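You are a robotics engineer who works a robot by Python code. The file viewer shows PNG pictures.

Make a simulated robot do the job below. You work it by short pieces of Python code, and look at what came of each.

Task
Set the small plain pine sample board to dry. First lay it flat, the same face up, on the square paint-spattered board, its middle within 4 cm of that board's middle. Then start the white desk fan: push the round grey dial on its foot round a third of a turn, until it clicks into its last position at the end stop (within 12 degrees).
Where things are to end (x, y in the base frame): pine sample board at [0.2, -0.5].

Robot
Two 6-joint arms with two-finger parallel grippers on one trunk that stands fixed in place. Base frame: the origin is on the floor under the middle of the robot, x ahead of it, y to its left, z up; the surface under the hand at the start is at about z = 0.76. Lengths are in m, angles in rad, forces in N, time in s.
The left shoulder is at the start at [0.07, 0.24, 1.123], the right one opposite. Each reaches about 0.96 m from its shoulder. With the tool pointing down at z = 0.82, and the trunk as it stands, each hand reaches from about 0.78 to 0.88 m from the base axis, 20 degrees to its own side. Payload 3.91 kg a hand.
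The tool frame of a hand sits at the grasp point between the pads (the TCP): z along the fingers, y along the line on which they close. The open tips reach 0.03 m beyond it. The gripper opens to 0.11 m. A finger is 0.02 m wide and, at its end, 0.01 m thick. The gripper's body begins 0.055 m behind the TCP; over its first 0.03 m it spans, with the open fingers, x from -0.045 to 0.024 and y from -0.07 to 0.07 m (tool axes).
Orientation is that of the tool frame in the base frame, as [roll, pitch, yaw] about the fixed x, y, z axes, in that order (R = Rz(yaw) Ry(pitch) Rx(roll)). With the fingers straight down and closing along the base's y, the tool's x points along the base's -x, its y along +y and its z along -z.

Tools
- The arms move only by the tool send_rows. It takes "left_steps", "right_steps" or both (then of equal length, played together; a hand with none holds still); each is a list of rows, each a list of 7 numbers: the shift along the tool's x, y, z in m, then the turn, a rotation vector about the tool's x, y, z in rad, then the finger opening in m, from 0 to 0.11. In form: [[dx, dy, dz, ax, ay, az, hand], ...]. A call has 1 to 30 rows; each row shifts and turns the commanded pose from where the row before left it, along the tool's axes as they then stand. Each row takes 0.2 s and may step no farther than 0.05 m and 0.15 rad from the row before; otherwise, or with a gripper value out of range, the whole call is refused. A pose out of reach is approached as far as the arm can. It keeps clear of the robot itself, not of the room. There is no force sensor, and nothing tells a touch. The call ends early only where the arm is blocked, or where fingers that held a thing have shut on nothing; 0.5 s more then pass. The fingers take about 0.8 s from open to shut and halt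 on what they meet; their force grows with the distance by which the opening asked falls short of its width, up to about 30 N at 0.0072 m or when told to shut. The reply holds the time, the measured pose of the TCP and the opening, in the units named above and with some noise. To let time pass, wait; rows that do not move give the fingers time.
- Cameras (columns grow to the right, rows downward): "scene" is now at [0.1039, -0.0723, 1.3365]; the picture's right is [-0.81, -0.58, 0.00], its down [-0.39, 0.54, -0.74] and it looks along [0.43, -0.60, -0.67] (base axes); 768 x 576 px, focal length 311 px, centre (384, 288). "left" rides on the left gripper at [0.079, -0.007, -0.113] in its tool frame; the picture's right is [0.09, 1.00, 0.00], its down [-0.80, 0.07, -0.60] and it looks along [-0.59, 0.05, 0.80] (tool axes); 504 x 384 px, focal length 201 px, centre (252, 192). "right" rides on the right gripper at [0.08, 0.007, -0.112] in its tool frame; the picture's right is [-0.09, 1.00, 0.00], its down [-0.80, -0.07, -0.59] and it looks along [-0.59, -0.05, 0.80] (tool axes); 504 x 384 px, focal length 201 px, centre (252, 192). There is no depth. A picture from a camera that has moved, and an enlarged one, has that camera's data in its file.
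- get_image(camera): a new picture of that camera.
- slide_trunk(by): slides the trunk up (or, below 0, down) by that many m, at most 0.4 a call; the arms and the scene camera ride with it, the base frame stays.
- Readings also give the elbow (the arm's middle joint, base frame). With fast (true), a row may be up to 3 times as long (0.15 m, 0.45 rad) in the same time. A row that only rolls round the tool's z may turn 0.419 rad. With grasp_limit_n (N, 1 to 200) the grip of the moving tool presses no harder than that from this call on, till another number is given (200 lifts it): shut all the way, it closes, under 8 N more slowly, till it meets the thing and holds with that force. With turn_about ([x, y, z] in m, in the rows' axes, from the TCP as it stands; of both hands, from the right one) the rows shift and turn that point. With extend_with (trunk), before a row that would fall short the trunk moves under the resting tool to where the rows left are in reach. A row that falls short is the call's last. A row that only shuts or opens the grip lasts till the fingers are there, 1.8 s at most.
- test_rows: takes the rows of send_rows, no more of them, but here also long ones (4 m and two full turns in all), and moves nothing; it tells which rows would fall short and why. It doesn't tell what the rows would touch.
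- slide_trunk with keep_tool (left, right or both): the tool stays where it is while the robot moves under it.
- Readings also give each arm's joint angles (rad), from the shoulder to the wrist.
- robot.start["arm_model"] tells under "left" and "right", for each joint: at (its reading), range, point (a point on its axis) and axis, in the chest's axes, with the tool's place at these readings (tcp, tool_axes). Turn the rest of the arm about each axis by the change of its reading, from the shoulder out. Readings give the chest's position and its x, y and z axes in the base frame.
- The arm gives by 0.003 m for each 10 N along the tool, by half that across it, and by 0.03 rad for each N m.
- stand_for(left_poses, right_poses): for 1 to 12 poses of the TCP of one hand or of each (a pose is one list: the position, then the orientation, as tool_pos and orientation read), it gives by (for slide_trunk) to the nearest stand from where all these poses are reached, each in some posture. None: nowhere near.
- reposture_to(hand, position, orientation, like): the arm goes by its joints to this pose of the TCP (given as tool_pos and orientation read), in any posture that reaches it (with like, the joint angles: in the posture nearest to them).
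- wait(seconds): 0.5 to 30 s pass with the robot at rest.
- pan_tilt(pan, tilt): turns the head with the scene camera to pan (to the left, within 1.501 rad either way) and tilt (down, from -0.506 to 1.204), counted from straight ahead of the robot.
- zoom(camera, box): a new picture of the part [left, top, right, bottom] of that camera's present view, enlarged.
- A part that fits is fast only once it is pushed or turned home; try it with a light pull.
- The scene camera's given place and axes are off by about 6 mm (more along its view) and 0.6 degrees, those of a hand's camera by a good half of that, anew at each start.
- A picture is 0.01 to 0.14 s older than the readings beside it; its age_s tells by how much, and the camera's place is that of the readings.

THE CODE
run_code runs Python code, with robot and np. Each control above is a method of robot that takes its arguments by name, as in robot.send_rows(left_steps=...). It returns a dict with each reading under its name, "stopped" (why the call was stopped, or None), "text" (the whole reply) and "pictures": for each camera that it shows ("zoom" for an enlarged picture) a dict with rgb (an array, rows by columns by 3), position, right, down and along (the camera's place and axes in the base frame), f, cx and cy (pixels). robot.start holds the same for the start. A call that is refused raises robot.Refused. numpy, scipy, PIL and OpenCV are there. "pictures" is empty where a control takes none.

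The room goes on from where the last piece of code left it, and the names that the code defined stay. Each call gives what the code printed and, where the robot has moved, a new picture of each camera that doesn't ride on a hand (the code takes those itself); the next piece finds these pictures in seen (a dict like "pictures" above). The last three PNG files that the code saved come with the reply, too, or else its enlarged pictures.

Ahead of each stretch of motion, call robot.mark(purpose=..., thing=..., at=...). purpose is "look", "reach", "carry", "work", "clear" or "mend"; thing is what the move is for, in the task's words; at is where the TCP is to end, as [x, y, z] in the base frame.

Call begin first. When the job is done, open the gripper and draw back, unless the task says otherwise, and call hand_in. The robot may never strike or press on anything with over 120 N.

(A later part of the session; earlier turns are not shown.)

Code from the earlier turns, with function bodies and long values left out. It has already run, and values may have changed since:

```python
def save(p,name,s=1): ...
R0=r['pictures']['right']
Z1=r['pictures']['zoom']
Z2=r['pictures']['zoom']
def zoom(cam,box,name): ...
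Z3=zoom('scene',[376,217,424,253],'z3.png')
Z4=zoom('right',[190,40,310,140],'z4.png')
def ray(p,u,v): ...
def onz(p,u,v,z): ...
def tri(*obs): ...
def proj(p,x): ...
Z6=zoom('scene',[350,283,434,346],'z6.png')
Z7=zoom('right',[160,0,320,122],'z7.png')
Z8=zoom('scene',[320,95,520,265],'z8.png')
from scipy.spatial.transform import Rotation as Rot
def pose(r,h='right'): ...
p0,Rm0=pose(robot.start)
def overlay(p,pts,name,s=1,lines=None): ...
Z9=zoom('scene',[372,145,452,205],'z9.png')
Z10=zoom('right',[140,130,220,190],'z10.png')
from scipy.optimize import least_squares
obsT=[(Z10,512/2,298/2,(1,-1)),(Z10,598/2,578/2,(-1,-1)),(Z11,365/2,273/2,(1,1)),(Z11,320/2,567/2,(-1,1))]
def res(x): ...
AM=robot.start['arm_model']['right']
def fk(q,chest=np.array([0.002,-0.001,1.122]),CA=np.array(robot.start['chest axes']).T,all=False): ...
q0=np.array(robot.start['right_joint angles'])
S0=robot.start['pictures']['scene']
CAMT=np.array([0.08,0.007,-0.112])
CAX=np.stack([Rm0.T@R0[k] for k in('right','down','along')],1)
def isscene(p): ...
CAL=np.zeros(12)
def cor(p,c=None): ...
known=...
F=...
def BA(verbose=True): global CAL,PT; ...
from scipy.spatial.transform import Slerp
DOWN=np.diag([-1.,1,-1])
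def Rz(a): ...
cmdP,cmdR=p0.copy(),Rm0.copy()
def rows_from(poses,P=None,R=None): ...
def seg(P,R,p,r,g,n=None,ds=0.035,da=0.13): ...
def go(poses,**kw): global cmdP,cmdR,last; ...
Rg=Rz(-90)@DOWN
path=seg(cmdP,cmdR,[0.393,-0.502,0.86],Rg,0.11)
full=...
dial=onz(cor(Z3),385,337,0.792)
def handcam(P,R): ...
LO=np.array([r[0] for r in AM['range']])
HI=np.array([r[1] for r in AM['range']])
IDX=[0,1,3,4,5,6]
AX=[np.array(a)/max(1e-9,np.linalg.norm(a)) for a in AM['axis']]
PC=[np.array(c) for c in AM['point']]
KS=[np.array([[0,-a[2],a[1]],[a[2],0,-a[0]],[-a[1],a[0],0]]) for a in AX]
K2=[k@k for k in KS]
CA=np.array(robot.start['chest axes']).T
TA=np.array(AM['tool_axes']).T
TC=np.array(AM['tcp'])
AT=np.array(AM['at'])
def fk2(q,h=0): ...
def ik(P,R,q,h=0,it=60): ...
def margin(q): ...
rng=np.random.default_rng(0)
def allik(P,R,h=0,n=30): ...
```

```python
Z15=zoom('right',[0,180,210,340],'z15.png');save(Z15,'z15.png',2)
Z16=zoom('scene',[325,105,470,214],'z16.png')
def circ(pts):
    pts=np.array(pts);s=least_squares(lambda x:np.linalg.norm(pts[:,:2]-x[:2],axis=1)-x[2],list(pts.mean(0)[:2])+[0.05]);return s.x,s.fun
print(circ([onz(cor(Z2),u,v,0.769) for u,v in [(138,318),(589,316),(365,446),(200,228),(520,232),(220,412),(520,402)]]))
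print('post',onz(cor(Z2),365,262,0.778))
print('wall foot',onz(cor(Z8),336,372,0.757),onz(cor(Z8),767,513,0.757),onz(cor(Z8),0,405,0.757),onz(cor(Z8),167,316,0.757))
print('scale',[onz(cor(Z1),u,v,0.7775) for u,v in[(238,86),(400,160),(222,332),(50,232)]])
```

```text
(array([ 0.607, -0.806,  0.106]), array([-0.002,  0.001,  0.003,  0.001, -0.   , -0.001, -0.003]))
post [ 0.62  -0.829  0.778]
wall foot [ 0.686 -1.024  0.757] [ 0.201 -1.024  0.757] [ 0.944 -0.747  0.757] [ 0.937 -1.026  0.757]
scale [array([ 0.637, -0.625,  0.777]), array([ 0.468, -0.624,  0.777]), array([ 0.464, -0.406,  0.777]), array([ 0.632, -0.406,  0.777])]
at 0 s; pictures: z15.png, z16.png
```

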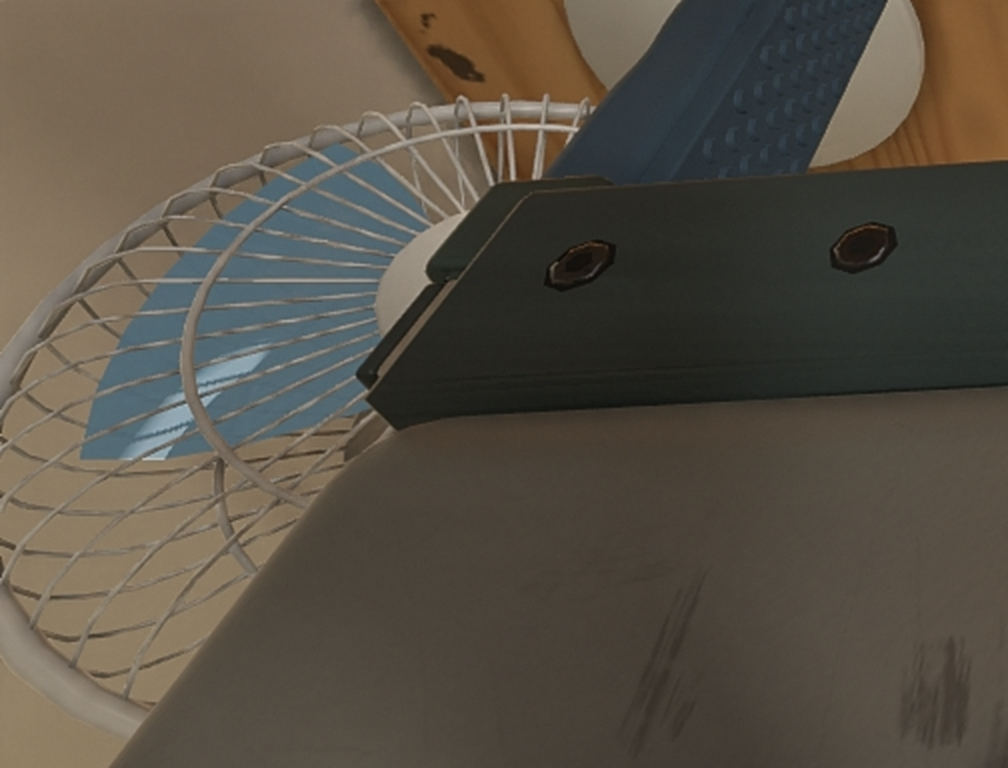

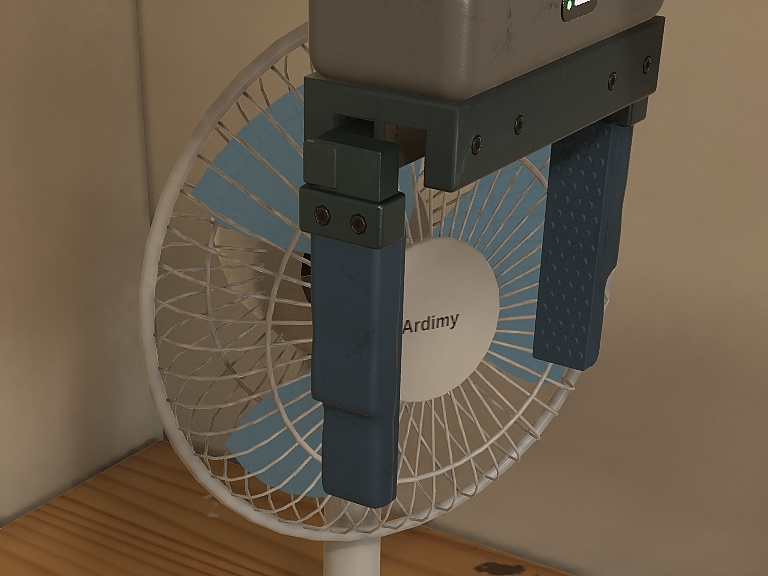

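```python
rim=[(Z16,u,v) for u,v in[(300,37),(243,78),(200,135),(165,205),(147,290),(158,390),(200,470),(260,515),(330,534),(400,527),(470,490),(530,435),(573,375)]]+[(Z15,u/2,v/2) for u,v in[(570,109),(480,110),(390,122),(290,152),(195,198),(100,262),(25,342),(20,635),(70,683),(130,720)]]
ring=[(Z16,u,v) for u,v in[(291,250),(273,310),(274,380),(300,440),(420,465),(480,430),(525,378),(540,172)]]+[(Z15,u/2,v/2) for u,v in[(560,128),(470,130),(380,150),(300,186),(225,250),(190,330),(197,405),(240,467),(300,502)]]
hub=[(Z16,u,v) for u,v in[(410,243),(448,236),(485,258),(500,305),(487,355),(450,392),(410,403)]]+[(Z15,u/2,v/2) for u,v in[(460,214),(410,240),(383,272),(375,305),(381,336)]]
def res(x):
    c=x[:3];n=np.array([np.cos(x[3])*np.cos(x[4]),np.sin(x[3])*np.cos(x[4]),np.sin(x[4])]);out=[]
    for O,off,rad in((rim,0,x[5]),(ring,x[6],x[7]),(hub,x[8],x[9])):
        cc=c+n*off
        for p,u,v in O:
            o,d=ray(cor(p),u,v);X=o+d*((cc-o)@n)/(d@n);out.append(np.linalg.norm(X-cc)-rad)
    return out
s=least_squares(res,[0.58,-0.8,1.05,2.6,0,0.14,0.04,0.09,0.05,0.04]);G=s.x;print(G,np.degrees(G[3:5]),np.abs(s.fun).max())
print('dial',circ([onz(cor(Z3),u,v,0.792) for u,v in [(207,338),(562,335),(390,433),(260,405),(510,407),(250,268),(520,270)]]))
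a=onz(cor(Z3),358,180,0.818)-onz(cor(Z3),421,252,0.818);print('pointer',np.degrees(np.arctan2(a[1],a[0])))
a=PT['2']-dial;print('2',np.degrees(np.arctan2(a[1],a[0])),np.linalg.norm(a))
a=onz(cor(Z3),468,272,0.792)-dial;print('1',np.degrees(np.arctan2(a[1],a[0])),np.linalg.norm(a))
```

```text
[ 0.565 -0.778  1.027  2.627 -0.007  0.131  0.034  0.083  0.042  0.04 ] [150.509  -0.419] 0.007306742379078732
dial (array([ 0.548, -0.773,  0.035]), array([-0.   , -0.   , -0.   ,  0.001, -0.   , -0.   ,  0.001]))
pointer -31.140203849254814
2 -146.43194143537127 0.02657986133047896
1 -91.22858371413723 0.02908889575041811
at 0 s; pictures: none, as the robot has not moved
```

```python
def tilted(psi,tilt): return Rz(psi-180)@DOWN@Rot.from_euler('y',-tilt,degrees=True).as_matrix()
print(tilted(150,50))
print('lamp',onz(cor(S0),760,355,0.77),'plate',onz(cor(S0),722,490,0.765))
qs=np.array([-0.3,0.8,0,1.6,0.7,-1.3,1.6])
for h in (0.18,0.22,0.25,0.28):
    print(h)
    for nm,P,R in (('pre',[0.393,-0.502,0.88],Rg),('grasp',[0.393,-0.502,0.79],Rg),('place',[0.2,-0.505,0.80],Rg),('placeup',[0.2,-0.505,0.85],Rg),('dial0',[0.51,-0.77,0.835],tilted(150,50)),('dial1',[0.53,-0.73,0.835],tilted(110,50))):
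        q,ok=ik(np.array(P),R,qs,h);e=fk2(q,h)[2][3];print('  ',nm,ok,q,'m %.2f'%margin(q),e,proj(cor(S0),e+[-0.08,0,0]))
```

```text
[[-0.557  0.5    0.663]
 [ 0.321  0.866 -0.383]
 [-0.766  0.    -0.643]]
lamp [-0.322 -0.871  0.77 ] plate [-0.24  -0.502  0.765]
0.18
   pre True [-0.215  1.026  0.     1.919  0.99  -1.543  1.867] m 0.46 [ 0.044 -0.591  1.091] [699.031 250.222]
   grasp True [-0.189  0.796  0.     1.748  0.78  -1.507  1.697] m 0.50 [ 0.036 -0.533  1.017] [671.266 316.631]
   place False [-1.039  1.383  0.     2.073  0.981 -0.749  2.13 ] m 0.11 [ 0.014 -0.643  1.247] [834.217 115.07 ]
   placeup False [-1.003  1.409  0.     2.222  1.269 -0.781  1.961] m 0.15 [ 0.025 -0.645  1.25 ] [822.322 109.312]
   dial0 True [-0.117  0.98   0.     1.227  0.63  -0.443  0.523] m 1.04 [ 0.063 -0.581  1.073] [673.412 259.478]
   dial1 True [ 0.137  0.725  0.     1.281 -0.104 -1.109  1.267] m 0.90 [ 0.132 -0.512  1.001] [586.52  304.649]
0.22
   pre True [-0.204  0.915  0.     1.849  0.889 -1.54   1.79 ] m 0.47 [ 0.039 -0.565  1.094] [706.452 259.504]
   grasp True [-0.172  0.714  0.     1.655  0.706 -1.463  1.626] m 0.54 [ 0.037 -0.509  1.034] [678.074 318.952]
   place True [-0.917  1.173  0.     1.974  0.815 -0.88   2.059] m 0.24 [-0.044 -0.618  1.23 ] [911.666 148.961]
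   placeup False [-1.103  1.468  0.     2.108  1.054 -0.7    2.164] m 0.05 [ 0.041 -0.648  1.306] [851.394  41.754]
   dial0 True [-0.054  0.893  0.     1.114  0.655 -0.39   0.386] m 1.08 [ 0.076 -0.56   1.085] [666.532 257.122]
   dial1 True [ 0.16   0.669  0.     1.171 -0.171 -1.019  1.288] m 0.99 [ 0.141 -0.495  1.028] [585.522 295.677]
0.25
   pre True [-0.196  0.841  0.     1.79   0.821 -1.523  1.734] m 0.48 [ 0.036 -0.546  1.101] [713.558 263.454]
   grasp True [-0.156  0.659  0.     1.579  0.659 -1.421  1.576] m 0.59 [ 0.039 -0.491  1.049] [683.226 318.104]
   place True [-0.814  1.004  0.     1.897  0.784 -0.964  1.906] m 0.34 [-0.076 -0.586  1.207] [952.905 192.356]
   placeup True [-1.038  1.359  0.     2.023  0.81  -0.755  2.243] m 0.11 [ 0.006 -0.641  1.312] [918.444  36.262]
   dial0 True [-0.003  0.834  0.     1.015  0.704 -0.342  0.259] m 0.98 [ 0.089 -0.544  1.097] [659.786 251.8  ]
   dial1 True [ 0.184  0.63   0.     1.075 -0.225 -0.945  1.31 ] m 1.03 [ 0.15  -0.482  1.051] [583.186 286.288]
0.28
   pre True [-0.185  0.774  0.     1.726  0.76  -1.497  1.679] m 0.51 [ 0.036 -0.527  1.111] [721.666 264.831]
   grasp True [-0.136  0.609  0.     1.495  0.617 -1.373  1.527] m 0.63 [ 0.044 -0.475  1.067] [687.749 314.809]
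   place True [-0.74   0.884  0.     1.815  0.746 -1.     1.795] m 0.41 [-0.091 -0.557  1.197] [983.029 220.34 ]
   placeup True [-0.877  1.108  0.     1.949  0.806 -0.916  2.   ] m 0.27 [-0.058 -0.607  1.27 ] [998.081 105.669]
   dial0 True [ 0.054  0.78   0.     0.899  0.803 -0.288  0.083] m 0.86 [ 0.106 -0.529  1.113] [650.662 242.911]
   dial1 True [ 0.217  0.593  0.     0.965 -0.286 -0.865  1.34 ] m 0.93 [ 0.163 -0.469  1.075] [578.869 273.872]
at 0 s; pictures: none, as the robot has not moved
```

```python
for P,t in (([0.40,-0.49,0.90],15),([0.395,-0.495,0.87],10),([0.395,-0.49,0.88],12),([0.40,-0.46,0.88],0)):
    R=tilted(90,t);q,ok=ik(np.array(P),R,[-0.2,1.1,0,2.1,1.1,-1.6,1.9],0);print(P,t,ok,q,margin(q))
    if ok:
        for s_ in np.linspace(0,1,6):
            p,r,pts,_=fk2(q0+(q-q0)*s_);print('   ',p,r[:,2],pts[3])
        for h in (0.07,0.14,0.21,0.28):
            q,ok=ik(np.array(P),R,q,h);print('   h',h,ok,q)
```

```text
[0.4, -0.49, 0.9] 15 True [ 0.117  1.203  0.     2.198  1.099 -2.022  2.094] -0.014391604926470958
    [ 0.348 -0.494  1.148] [ 0.003 -0.    -1.   ] [ 0.047 -0.642  1.204]
    [ 0.37  -0.502  1.097] [-0.011 -0.066 -0.998] [ 0.073 -0.649  1.164]
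    [ 0.387 -0.505  1.045] [-0.016 -0.124 -0.992] [ 0.092 -0.65   1.12 ]
    [ 0.397 -0.503  0.995] [-0.014 -0.175 -0.984] [ 0.105 -0.646  1.073]
    [ 0.402 -0.498  0.946] [-0.008 -0.22  -0.976] [ 0.11  -0.637  1.025]
    [ 0.4  -0.49  0.9 ] [-0.    -0.259 -0.966] [ 0.107 -0.623  0.978]
   h 0.07 True [-0.007  1.081  0.     2.158  0.907 -1.953  2.024]
   h 0.14 True [-0.083  0.925  0.     2.083  0.702 -1.892  1.915]
   h 0.21 True [-0.127  0.773  0.     1.974  0.521 -1.801  1.802]
   h 0.28 True [-0.145  0.642  0.     1.836  0.376 -1.678  1.706]
[0.395, -0.495, 0.87] 10 True [-0.085  1.402  0.     2.165  1.237 -1.69   2.145] 0.31674996305618963
    [ 0.348 -0.494  1.148] [ 0.003 -0.    -1.   ] [ 0.047 -0.642  1.204]
    [ 0.374 -0.498  1.094] [-0.008 -0.044 -0.999] [ 0.068 -0.647  1.179]
    [ 0.392 -0.501  1.038] [-0.013 -0.083 -0.996] [ 0.083 -0.65   1.149]
    [ 0.401 -0.501  0.981] [-0.013 -0.118 -0.993] [ 0.091 -0.65   1.117]
    [ 0.402 -0.499  0.924] [-0.008 -0.148 -0.989] [ 0.091 -0.648  1.085]
    [ 0.395 -0.495  0.87 ] [-0.    -0.174 -0.985] [ 0.084 -0.644  1.052]
   h 0.07 True [-0.119  1.162  0.     2.112  1.002 -1.754  2.044]
   h 0.14 True [-0.151  0.963  0.     2.025  0.791 -1.745  1.918]
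   h 0.21 True [-0.168  0.795  0.     1.906  0.613 -1.68   1.793]
   h 0.28 True [-0.165  0.657  0.     1.757  0.473 -1.574  1.685]
[0.395, -0.49, 0.88] 12 True [ 0.     1.307  0.     2.189  1.175 -1.838  2.135] 0.1688752284739059
    [ 0.348 -0.494  1.148] [ 0.003 -0.    -1.   ] [ 0.047 -0.642  1.204]
    [ 0.372 -0.499  1.094] [-0.01  -0.053 -0.999] [ 0.071 -0.648  1.172]
    [ 0.389 -0.501  1.039] [-0.016 -0.1   -0.995] [ 0.087 -0.65   1.135]
    [ 0.398 -0.5    0.985] [-0.015 -0.141 -0.99 ] [ 0.096 -0.649  1.096]
    [ 0.4   -0.496  0.931] [-0.01  -0.177 -0.984] [ 0.097 -0.644  1.055]
    [ 0.395 -0.49   0.88 ] [-0.    -0.208 -0.978] [ 0.09  -0.636  1.016]
   h 0.07 True [-0.08   1.125  0.     2.139  0.959 -1.836  2.045]
   h 0.14 True [-0.13   0.942  0.     2.056  0.748 -1.805  1.923]
   h 0.21 True [-0.158  0.78   0.     1.94   0.569 -1.728  1.802]
   h 0.28 True [-0.163  0.645  0.     1.794  0.427 -1.614  1.698]
[0.4, -0.46, 0.88] 0 True [ 0.     1.335  0.     2.162  1.374 -1.701  2.149] 0.3057722284700106
    [ 0.348 -0.494  1.148] [ 0.003 -0.    -1.   ] [ 0.047 -0.642  1.204]
    [ 0.373 -0.493  1.096] [-0.005 -0.01  -1.   ] [ 0.07  -0.648  1.174]
    [ 0.391 -0.488  1.042] [-0.009 -0.014 -1.   ] [ 0.086 -0.65   1.139]
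    [ 0.401 -0.481  0.987] [-0.009 -0.013 -1.   ] [ 0.095 -0.65   1.102]
    [ 0.404 -0.472  0.933] [-0.006 -0.008 -1.   ] [ 0.096 -0.646  1.065]
    [ 0.4  -0.46  0.88] [ 0. -0. -1.] [ 0.09  -0.639  1.027]
   h 0.07 True [-0.074  1.152  0.     2.116  1.171 -1.718  2.07 ]
   h 0.14 True [-0.121  0.968  0.     2.035  0.972 -1.715  1.952]
   h 0.21 True [-0.147  0.804  0.     1.922  0.798 -1.669  1.822]
   h 0.28 True [-0.151  0.667  0.     1.779  0.658 -1.584  1.699]
at 0 s; pictures: none, as the robot has not moved
```

```python
robot.mark(purpose='reach',thing='pine sample board',at=[0.393,-0.502,0.79])
Ph=np.array([0.394,-0.46,0.87])
qh,ok=ik(Ph,Rg,[0,1.335,0,2.162,1.374,-1.701,2.149]);print(qh,ok)
r=robot.reposture_to(hand='right',position=Ph.tolist(),orientation=Rot.from_matrix(Rg).as_euler('xyz').tolist(),like=qh.tolist())
print(r['text']);last=r;cmdP,cmdR=Ph.copy(),Rg.copy();r1=r
R1=robot.get_image(camera='right')['pictures']['right'];save(R1,'r1.png',2)
```

```text
[-0.081  1.407  0.     2.173  1.39  -1.596  2.164] True
t: 3.3
left_tool_pos: [0.4509, 0.3775, 1.0109]
left_orientation: [3.14, -0.001, -3.141]
left_finger_gap: 0.11
left_joint angles: [-0.309, 2.515, 0.0, 2.131, 2.293, -0.84, 0.431]
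left_elbow: [0.1891, 0.4788, 1.4329]
right_tool_pos: [0.3942, -0.4591, 0.8714]
right_orientation: [-3.141, -0.004, 1.574]
right_finger_gap: 0.11
right_joint angles: [-0.119, 1.471, 0.0, 2.176, 1.424, -1.527, 2.171]
right_elbow: [0.0844, -0.6477, 1.0806]
trunk travel left (down, up): [-0.618, 0.322]
chest position: [0.0021, -0.0008, 1.122]
chest axes: [[1.0, 0.0, -0.002], [0.0, 1.0, 0.0004], [0.002, -0.0004, 1.0]]
head pan, tilt: [-0.948, 0.731]
at 3 s; pictures: scene, r1.png
```

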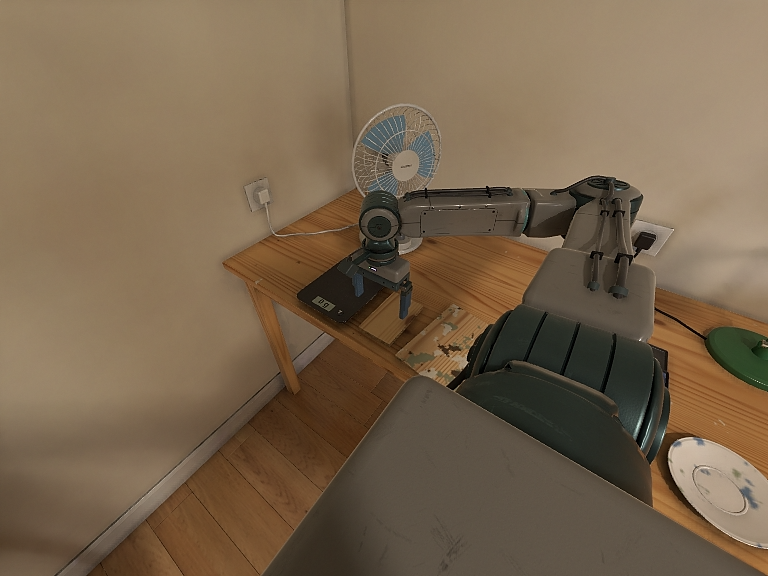

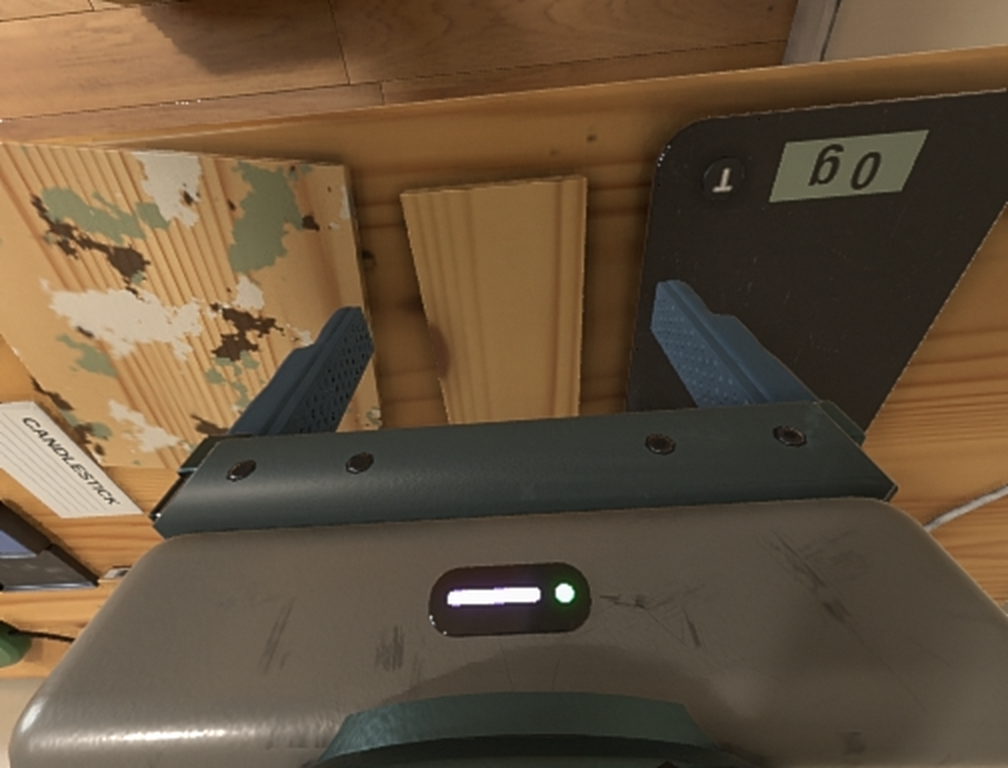

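```python
Z17=zoom('right',[160,50,320,172],'z17.png');overlay(cor(Z17),list(PT.values()),'z17.png',2)
Z18=zoom('scene',[330,270,440,352],'z18.png')
p1,Rm1=pose(r1)
overlay(cor(Z18),[p1+Rm1@np.array([sx*0.0098,sy*y,0.03]) for sx in(-1,1) for sy in (-1,1) for y in (0.055,)],'z18.png')
r=robot.slide_trunk(by=0.28,keep_tool='right');print(r['text']);last=r;r2=r
```

```text
t: 8.2
left_tool_pos: [0.4511, 0.3776, 1.2904]
left_orientation: [3.141, -0.001, -3.141]
left_finger_gap: 0.11
left_joint angles: [-0.311, 2.515, 0.0, 2.131, 2.292, -0.838, 0.433]
left_elbow: [0.1913, 0.4808, 1.7138]
right_tool_pos: [0.3936, -0.46, 0.8699]
right_orientation: [3.14, 0.0, 1.573]
right_finger_gap: 0.11
right_joint angles: [-0.176, 0.667, 0.0, 1.778, 0.653, -1.557, 1.696]
right_elbow: [0.0339, -0.4956, 1.0822]
trunk travel left (down, up): [-0.898, 0.042]
chest position: [0.0025, 0.0002, 1.4024]
chest axes: [[1.0, 0.0, -0.0019], [0.0, 1.0, 0.0001], [0.0019, -0.0001, 1.0]]
head pan, tilt: [-0.948, 0.731]
at 8 s; pictures: scene, z17.png, z18.png
```

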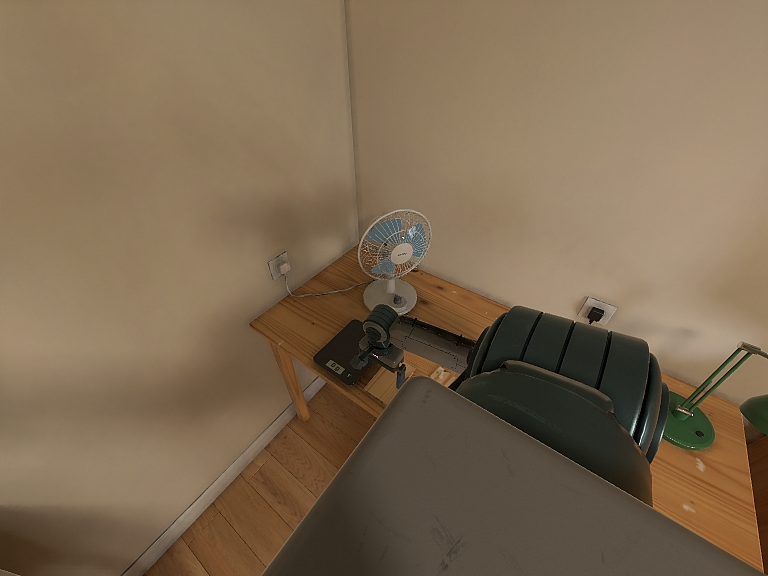

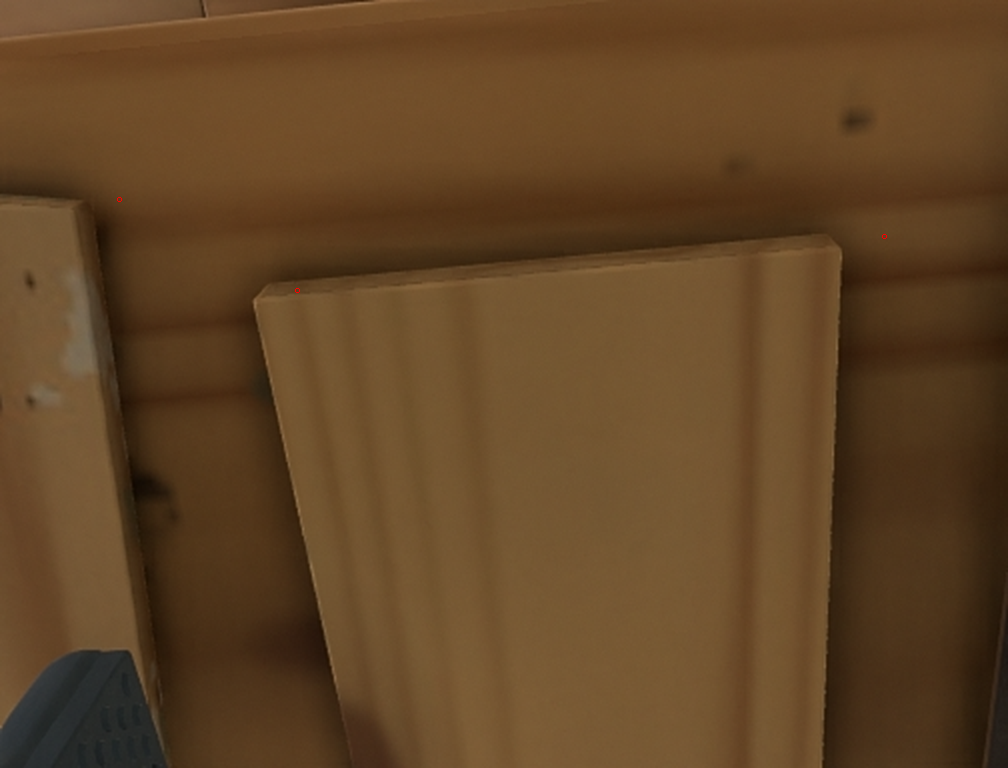

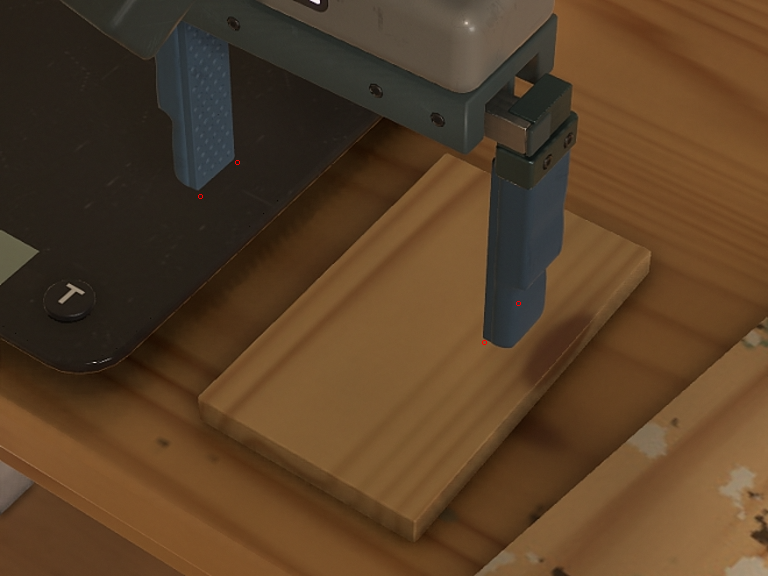

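```python
F['C'].append((Z17,254/2,301/2));F['D'].append((Z17,841/2,248/2));F['P1'].append((Z17,77/2,208/2))
F['T']=[(Z18,72,292),(R0,282,147),(R1,723/2,183/2)]
F['spot']=[(Z6,30,459),(Z4,402.5,312),(Z17,857/2,119/2)]
F['spot2']=[(Z6,96,480),(Z4,396,283),(Z17,736/2,167/2)]
F['Cb']=[(Z18,414,543),(Z17,268/2,284/2)];F['Db']=[(Z18,201,419),(Z17,826/2,233/2)]
KN=[(p,u,v,p0,Rm0,sx,sy,0.0005) for p,u,v,(sx,sy) in obsT]
KN=[(p,u,v,p['position']-Rm0@CAMT,Rm0,sx,sy,sg) for p,u,v,_,_,sx,sy,sg in KN]
p0c=R0['position']-Rm0@CAMT; A1=np.stack([R1[k] for k in('right','down','along')],1); Rm1c=A1@CAX.T; p1c=R1['position']-Rm1c@CAMT
print(p0c-p0,p1c-p1,Rot.from_matrix(Rm1c@Rm1.T).as_rotvec())
KN+=[(Z9,514,266,p0c,Rm0,-1,-1,.001),(Z9,607,291,p0c,Rm0,1,-1,.001),(Z9,267,521,p0c,Rm0,1,1,.001),
     (Z18,197,191,p1c,Rm1,1,1,.001),(Z18,234,157,p1c,Rm1,-1,1,.001),(Z18,483,339,p1c,Rm1,1,-1,.001)]
FO=np.zeros(2)
def BA(verbose=True):
    global CAL,PT,FO
    names=list(F); x0=np.concatenate([CAL,FO]+[tri(*[(cor(p),u,v) for p,u,v in F[n]])[0] for n in names])
    def perp(p,u,v,X):
        o,d=ray(p,u,v); e=X-o; return e-d*(e@d),e@d
    def res(x):
        c=x[:12];out=list(x[:14]/np.array([.006,.006,.009,.0105,.0105,.0105,.004,.004,.005,.006,.006,.006,.002,.001]))
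        for p,u,v,P_,R_,sx,sy,sg in KN: out+=list(perp(cor(p,c),u,v,P_+R_@np.array([sx*.0098+x[12],sy*.055,.03+x[13]]))[0]/sg)
        P={n:x[14+3*i:17+3*i] for i,n in enumerate(names)}
        for n in names:
            for p,u,v in F[n]:
                e,L=perp(cor(p,c),u,v,P[n]); out+=list(e/np.hypot(0.0005,L*1.0/p['f']))
        zs=np.array([P[n][2] for n in 'ABCD']); out+=list((zs-zs.mean())/0.0005); out.append((P['P1'][2]-P['P2'][2])/0.0005)
        return np.array(out)
    s=least_squares(res,x0); CAL=s.x[:12];FO=s.x[12:14]; PT={n:s.x[14+3*i:17+3*i] for i,n in enumerate(names)}
    sd=np.sqrt(np.diag(np.linalg.inv(s.jac.T@s.jac)))
    if verbose:
        print('cal',CAL,'finger off',FO,'cost',s.cost)
        for i,n in enumerate(names): print(n,PT[n],sd[14+3*i:17+3*i],[round(float(np.linalg.norm(perp(cor(p),u,v,PT[n])[0]))*1000,1) for p,u,v in F[n]])
np.set_printoptions(precision=4)
BA()
Z19=zoom('scene',[374,280,422,316],'z19.png')
Z20=zoom('right',[160,50,320,172],'z20.png');overlay(cor(Z20),list(PT.values()),'z20.png',2)
print('scale edge',onz(cor(R1),645/2,250/2,PT['T'][2]-.002),onz(cor(R1),628/2,400/2,PT['T'][2]-.002))
print('paint edge',onz(cor(R1),85/2,462/2,PT['P1'][2]),onz(cor(R1),0,141/2,PT['P1'][2]))
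```

```text
[-0.001  0.002  0.001] [-0.001 -0.001  0.   ] [ 0.     0.003 -0.002]
cal [-0.0039  0.0023  0.0014 -0.0078  0.0035  0.0029 -0.0025  0.0045  0.0062 -0.0004  0.003  -0.0001] finger off [ 0.0013 -0.0001] cost 4.805181930108323
A [ 0.4331 -0.5741  0.7721] [0.0008 0.0011 0.0018] [0.1, 0.1]
B [ 0.3439 -0.5734  0.7722] [0.0007 0.0011 0.0018] [0.3, 0.4]
C [ 0.3446 -0.425   0.7721] [0.0005 0.0008 0.0017] [0.1, 0.4, 0.1]
D [ 0.4334 -0.4251  0.772 ] [0.0006 0.0008 0.0018] [0.3, 0.3, 0.2]
P1 [ 0.3203 -0.4109  0.769 ] [0.0006 0.0009 0.0018] [0.2, 0.2, 0.1]
P2 [ 0.2872 -0.6275  0.769 ] [0.001  0.0013 0.0018] [0.2, 0.2]
2 [ 0.5192 -0.7809  0.7952] [0.0023 0.0031 0.004 ] [0.0, 0.1]
T [ 0.4924 -0.4299  0.7835] [0.0018 0.0016 0.003 ] [0.1, 0.3, 0.5]
spot [ 0.4371 -0.41    0.7607] [0.0007 0.0009 0.0021] [0.1, 0.2, 0.1]
spot2 [ 0.4191 -0.4147  0.7607] [0.0006 0.0009 0.002 ] [0.1, 0.1, 0.1]
Cb [ 0.3445 -0.4247  0.7617] [0.0006 0.0009 0.0019] [0.1, 0.1]
Db [ 0.4326 -0.4247  0.7623] [0.0008 0.001  0.0024] [0.1, 0.1]
scale edge [ 0.4615 -0.458   0.7815] [ 0.4623 -0.5531  0.7815]
paint edge [ 0.0592 -0.5901  0.769 ] [ 0.1677 -0.3878  0.769 ]
at 8 s; pictures: z19.png, z20.png
```

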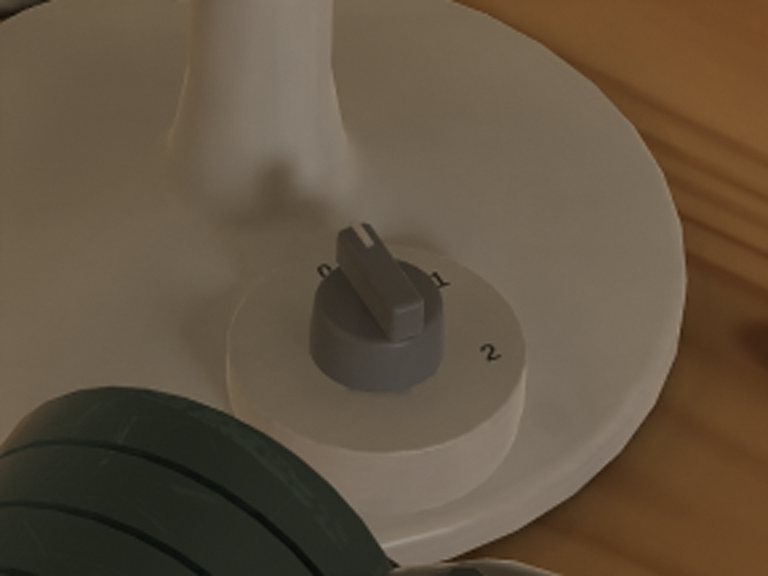

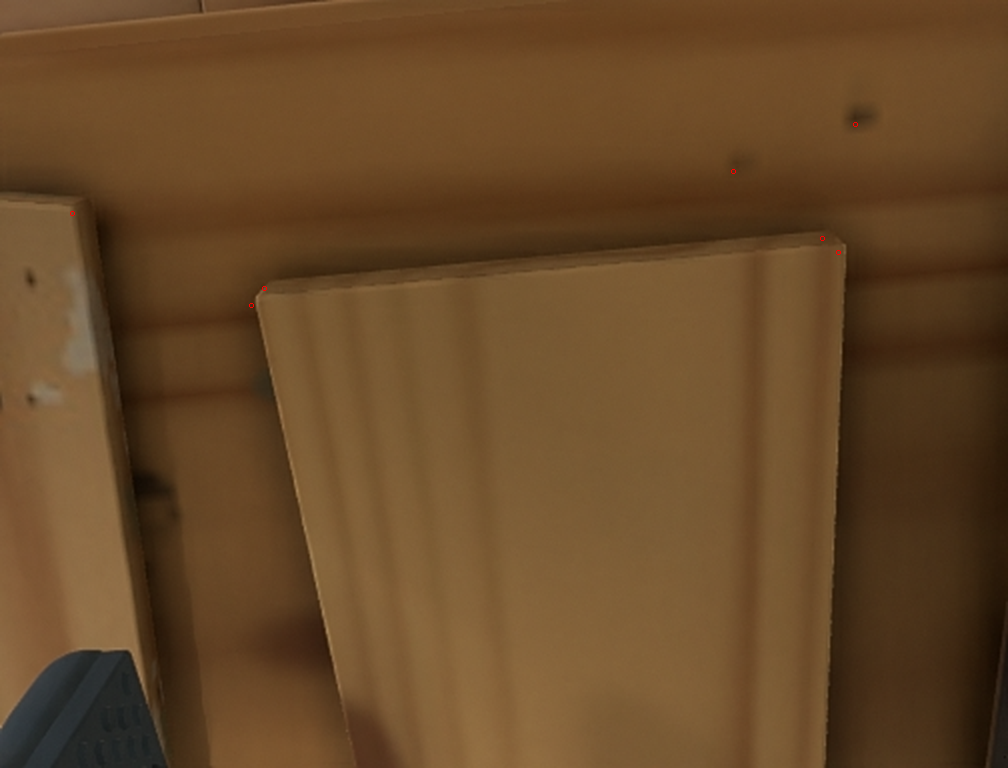

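```python
def bez(pts,R1_,R2_,g1,g2,n,ease=True):
    pts=[np.array(p,float) for p in pts];sl=Slerp([0,1],Rot.from_matrix([R1_,R2_]));out=[]
    def B(t):
        q=pts
        while len(q)>1:q=[a+(b-a)*t for a,b in zip(q[:-1],q[1:])]
        return q[0]
    for k in range(1,n+1):
        t=k/n
        if ease:t=0.4*t+0.6*(3*t*t-2*t**3)
        t=min(t,1.0);out.append((B(t),sl(t).as_matrix(),g1+(g2-g1)*t))
    return out
Pg=np.array([0.3888,-0.5,0.7928])
robot.mark(purpose='reach',thing='pine sample board',at=Pg.tolist())
r=go(bez([cmdP,[0.389,-0.5,0.845],Pg+[0,0,0.02],Pg],Rg,Rg,0.106,0.106,6))
R3=robot.get_image(camera='right')['pictures']['right'];save(R3,'r3.png',2)
Z21=zoom('right',[150,120,230,180],'z21.png');save(Z21,'z21.png',2)
Z22=zoom('scene',[345,345,435,412],'z22.png')
```

```text
stopped None t 10.6 pos [ 0.389  -0.4982  0.792 ] err [ 0.0002  0.0018 -0.0008] rot err [ 0.     -0.0016  0.0022] gap 0.1063 q [-0.159, 0.618, 0.0, 1.527, 0.621, -1.375, 1.543] chest [0.0024, 0.0001, 1.4024] []
at 11 s; pictures: scene, r3.png, z21.png, z22.png
```

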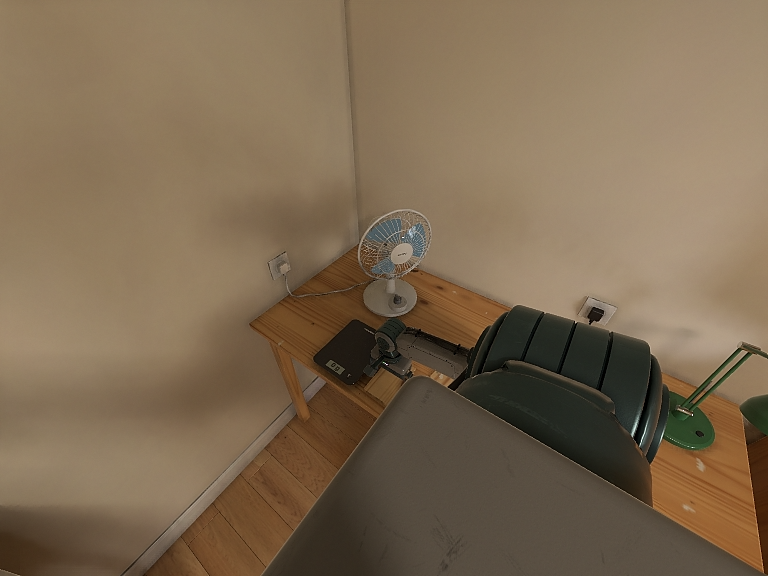

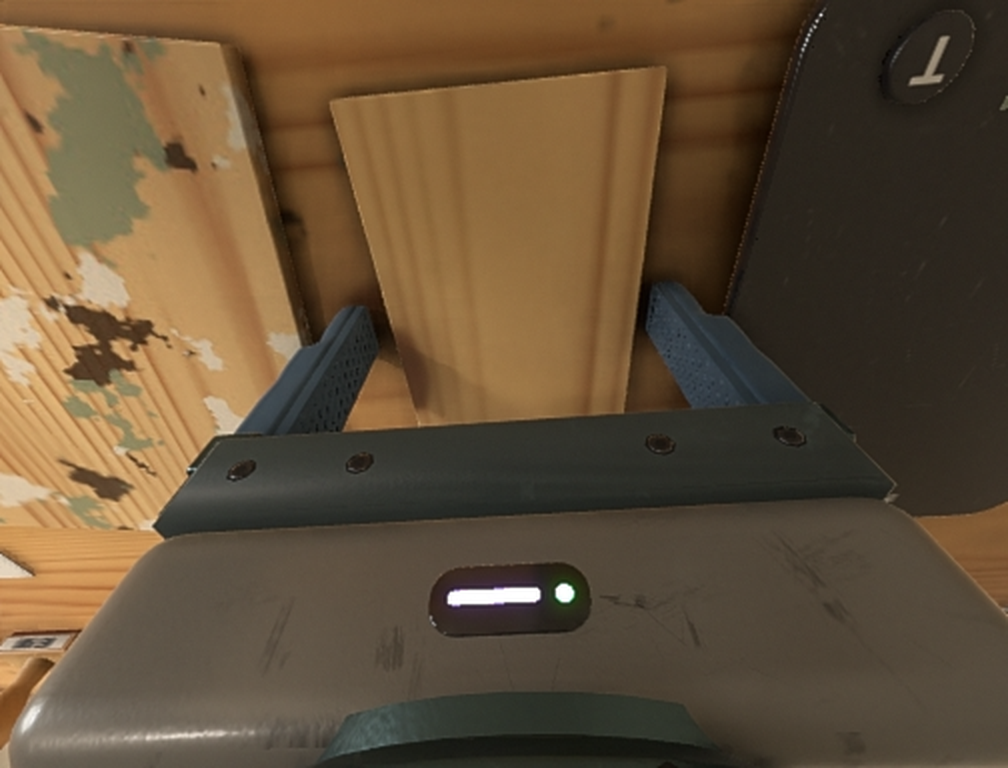

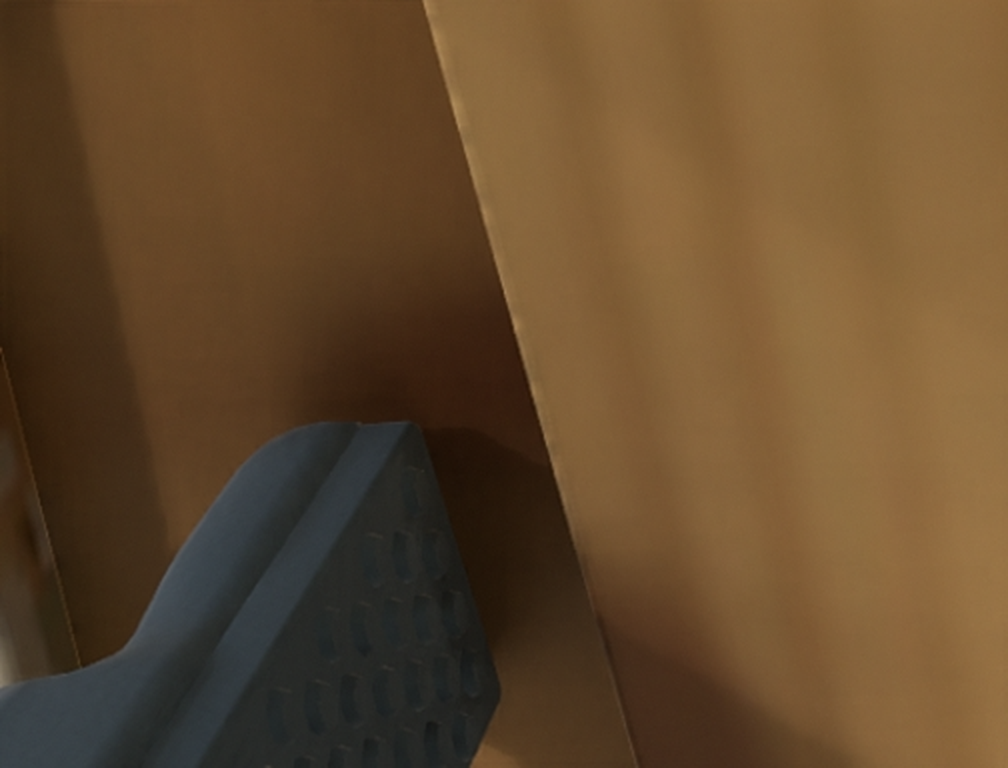

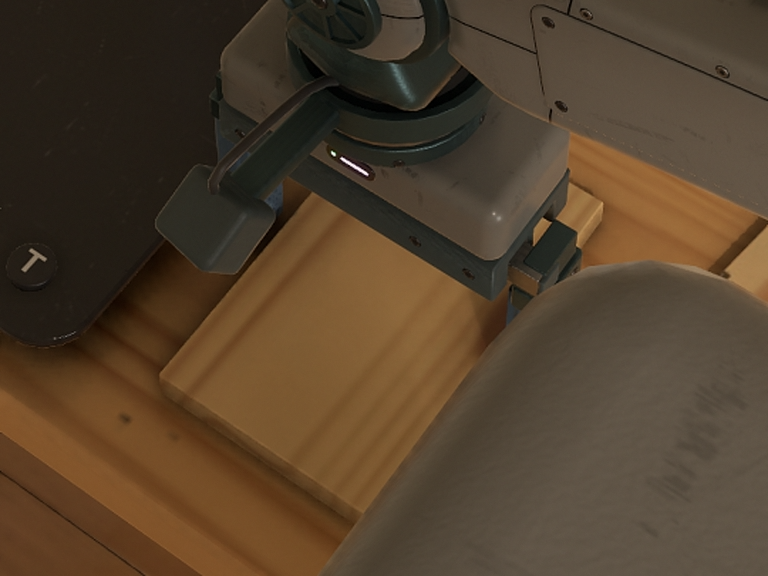

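```python
Z23=zoom('right',[100,0,350,190],'z23.png')
F['C'].append((R3,331/2,102/2));F['D'].append((R3,666/2,67/2));F['P1'].append((R3,221/2,44/2));F['spot'].append((R3,685/2,0))
F['spot'].pop()
F['D'].append((Z22,160,374));F['spot'].append((Z22,125,418));F['2'].append((Z19,490,352));F['T'].append((Z22,34,262));F['T'].append((R3,932/2,66/2))
BA()
r=go([(cmdP,cmdR,0.0)],grasp_limit_n=20)
Pp=np.array([0.197,-0.502,Pg[2]+0.009])
carry=bez([Pg,Pg+[0,0,0.06],Pg+[0,0,0.05],Pp+[0,0,0.045],Pp+[0,0,0.05],Pp+[0,0,0.0]],Rg,Rg,0,0,13)
print(robot.test_rows(right_steps=rows_from(carry))['text']);print(np.array([c[0] for c in carry]))
R4=robot.get_image(camera='right')['pictures']['right'];save(R4,'r4.png',2)
```

```text
cal [-0.0034  0.0022  0.0012 -0.0081  0.0026  0.0026 -0.0028  0.0044  0.0062 -0.0006  0.0044 -0.0008] finger off [ 0.0014 -0.0001] cost 10.004435173478857
A [ 0.4333 -0.574   0.7719] [0.0008 0.0009 0.0014] [0.0, 0.0]
B [ 0.344  -0.5733  0.772 ] [0.0007 0.0009 0.0014] [0.3, 0.4]
C [ 0.3448 -0.4249  0.7718] [0.0005 0.0007 0.0014] [0.3, 0.3, 0.6, 1.6]
D [ 0.4335 -0.425   0.7719] [0.0005 0.0007 0.0014] [0.4, 0.1, 0.3, 1.0, 0.4]
P1 [ 0.3204 -0.4108  0.7685] [0.0006 0.0007 0.0015] [0.4, 0.3, 0.3, 1.1]
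P2 [ 0.2875 -0.6276  0.7685] [0.0009 0.0012 0.0016] [0.2, 0.2]
2 [ 0.5195 -0.7805  0.7951] [0.0018 0.002  0.0025] [0.1, 0.2, 0.1]
T [ 0.4922 -0.4292  0.7836] [0.0011 0.001  0.0019] [0.3, 0.8, 0.8, 0.5, 0.1]
spot [ 0.4371 -0.4099  0.7608] [0.0006 0.0007 0.0018] [0.1, 0.2, 0.2, 0.2]
spot2 [ 0.419  -0.4145  0.7607] [0.0006 0.0007 0.0018] [0.2, 0.1, 0.2]
Cb [ 0.3445 -0.4246  0.7616] [0.0005 0.0008 0.0018] [0.0, 0.0]
Db [ 0.4326 -0.4246  0.7622] [0.0008 0.0009 0.0021] [0.0, 0.0]
stopped None t 12.0 pos [ 0.3895 -0.4985  0.7925] err [ 0.0007  0.0015 -0.0003] rot err [-0.      0.0006  0.0022] gap 0.0891 q [-0.155, 0.618, 0.0, 1.525, 0.623, -1.379, 1.541] chest [0.0024, -0.0, 1.4024] []
every row is in reach
[[ 0.3887 -0.5     0.8039]
 [ 0.3872 -0.5     0.8166]
 [ 0.3812 -0.5001  0.8277]
 [ 0.3672 -0.5002  0.836 ]
 [ 0.3431 -0.5005  0.8411]
 [ 0.3107 -0.5008  0.8437]
 [ 0.2751 -0.5012  0.8441]
 [ 0.2427 -0.5015  0.8425]
 [ 0.2186 -0.5018  0.8383]
 [ 0.2046 -0.5019  0.8313]
 [ 0.1986 -0.502   0.8218]
 [ 0.1971 -0.502   0.8111]
 [ 0.197  -0.502   0.8018]]
at 12 s; pictures: scene, z23.png, r4.png
```

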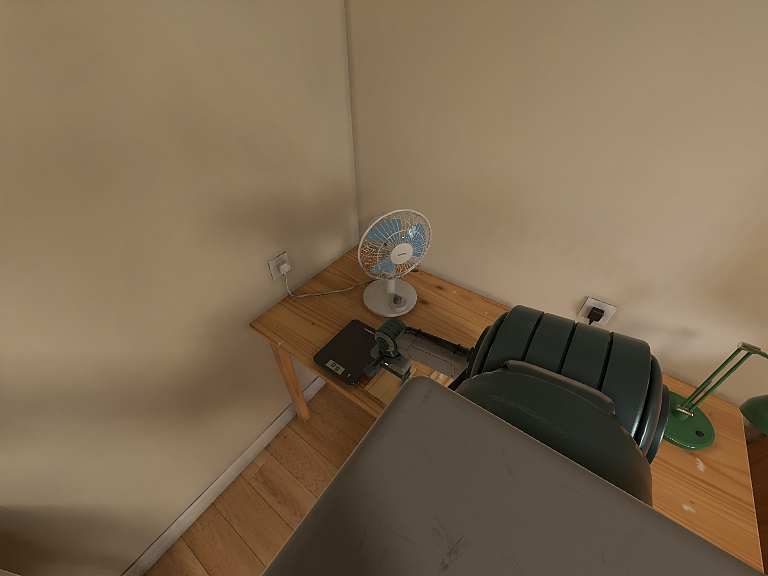

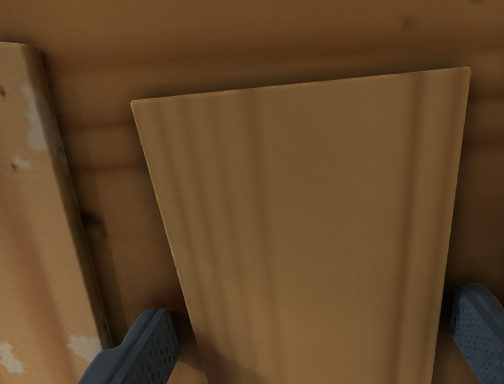

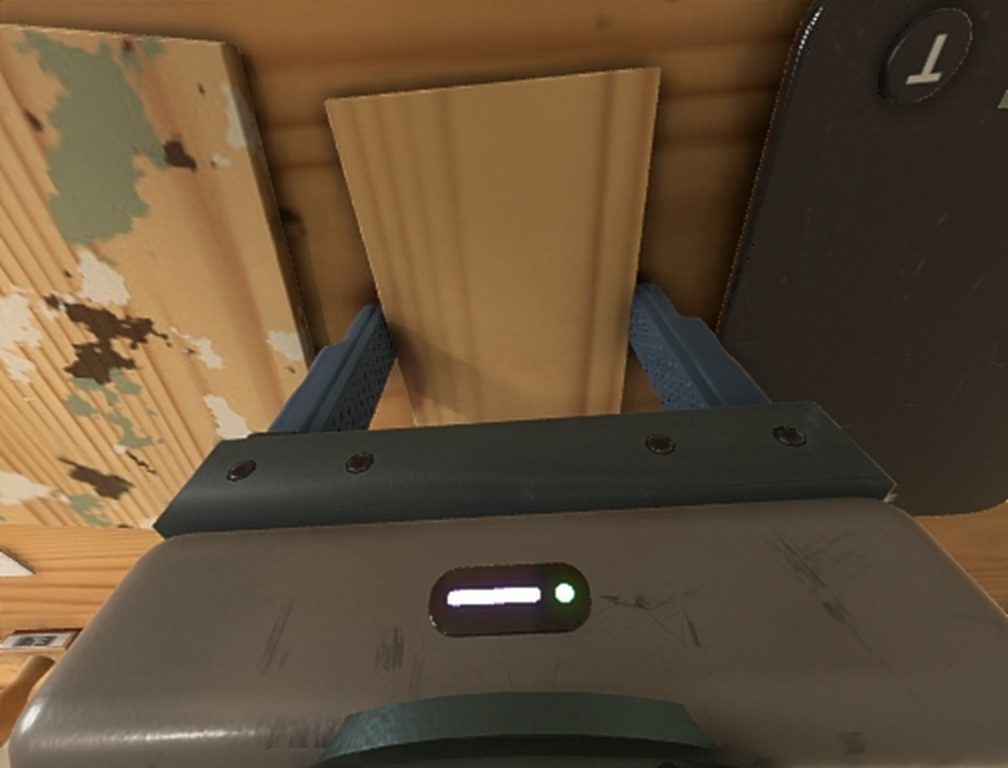

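```python
robot.mark(purpose='carry',thing='pine sample board',at=Pp.tolist())
r=go(carry)
R5=robot.get_image(camera='right')['pictures']['right'];save(R5,'r5.png',2)
```

```text
stopped None t 15.0 pos [ 0.1983 -0.5016  0.803 ] err [0.0013 0.0004 0.0012] rot err [0.002  0.0046 0.0032] gap 0.0891 q [-0.756, 0.895, 0.0, 1.834, 0.745, -0.997, 1.812] chest [0.0019, -0.0004, 1.4011] []
at 15 s; pictures: scene, r5.png
```

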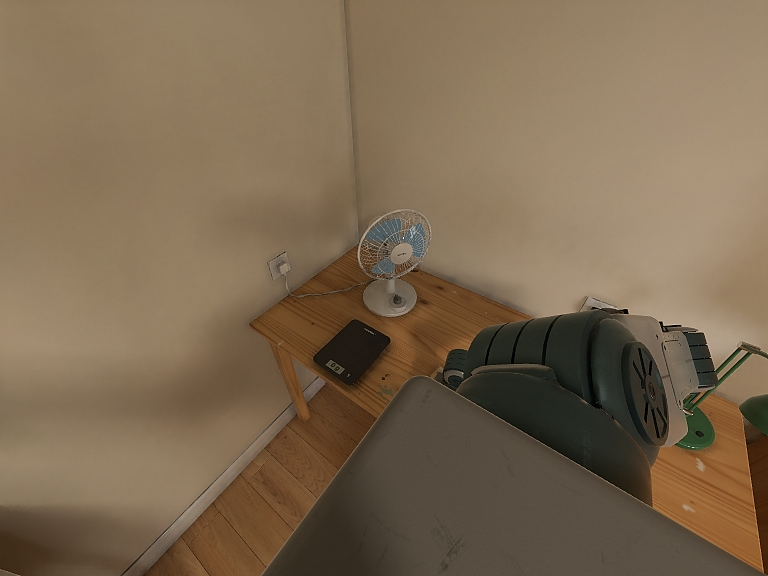

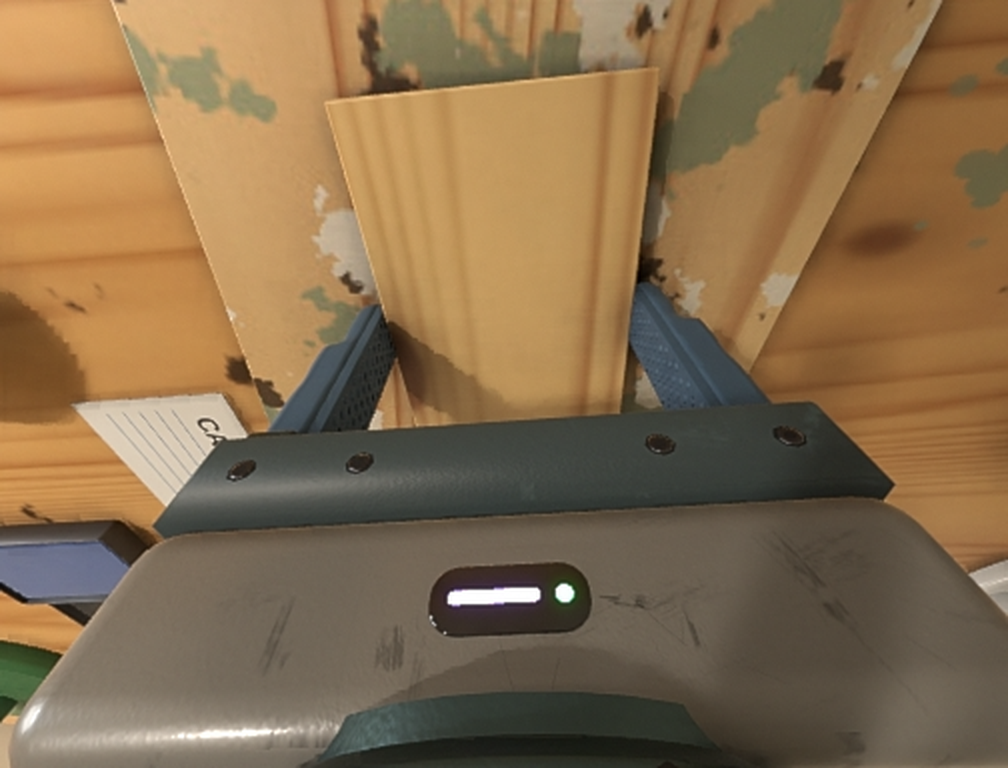

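```python
Z24=zoom('scene',[384,289,412,310],'z24.png')
def dialmodel(c,phi,hc=0.015,hb=0.011,rc=0.016,L=0.016,w=0.004,Rp=0.035):
    th=np.linspace(0,2*np.pi,49);C=lambda r,z:[c+[r*np.cos(t),r*np.sin(t),z] for t in th]
    R=Rz(phi);box=lambda z:[c+R@[a*L,b*w,z] for a,b in((1,1),(1,-1),(-1,-1),(-1,1),(1,1))]
    return [C(Rp,0),C(rc,0),C(rc*0.94,hc),box(hc),box(hc+hb)]+[[a,b] for a,b in zip(box(hc),box(hc+hb))]
z=PT['2'][2]
c1=circ([onz(cor(Z3),u,v,z) for u,v in [(207,338),(562,335),(390,433),(260,405),(510,407),(250,268),(520,270)]])[0]
c2=circ([onz(cor(Z19),u,v,z) for u,v in [(227,350),(526,345),(378,452),(270,423),(485,421),(470,266),(275,272)]])[0]
print(c1,c2)
DC=np.array([*(c1[:2]+c2[:2])/2,z])
overlay(cor(Z3),[],'o1.png',1.5,dialmodel(DC,149));overlay(cor(Z24),[],'o2.png',1.5,dialmodel(DC,149))
s=least_squares(res,G);G=s.x;print(G,np.degrees(G[3:5]))
```

```text
[ 0.5423 -0.7672  0.0347] [ 0.542  -0.7669  0.0346]
[ 0.5605 -0.7739  1.0277  2.6266 -0.0026  0.1297  0.0343  0.0821  0.0419  0.0396] [150.4945  -0.1472]
at 15 s; pictures: z24.png, o1.png, o2.png
```

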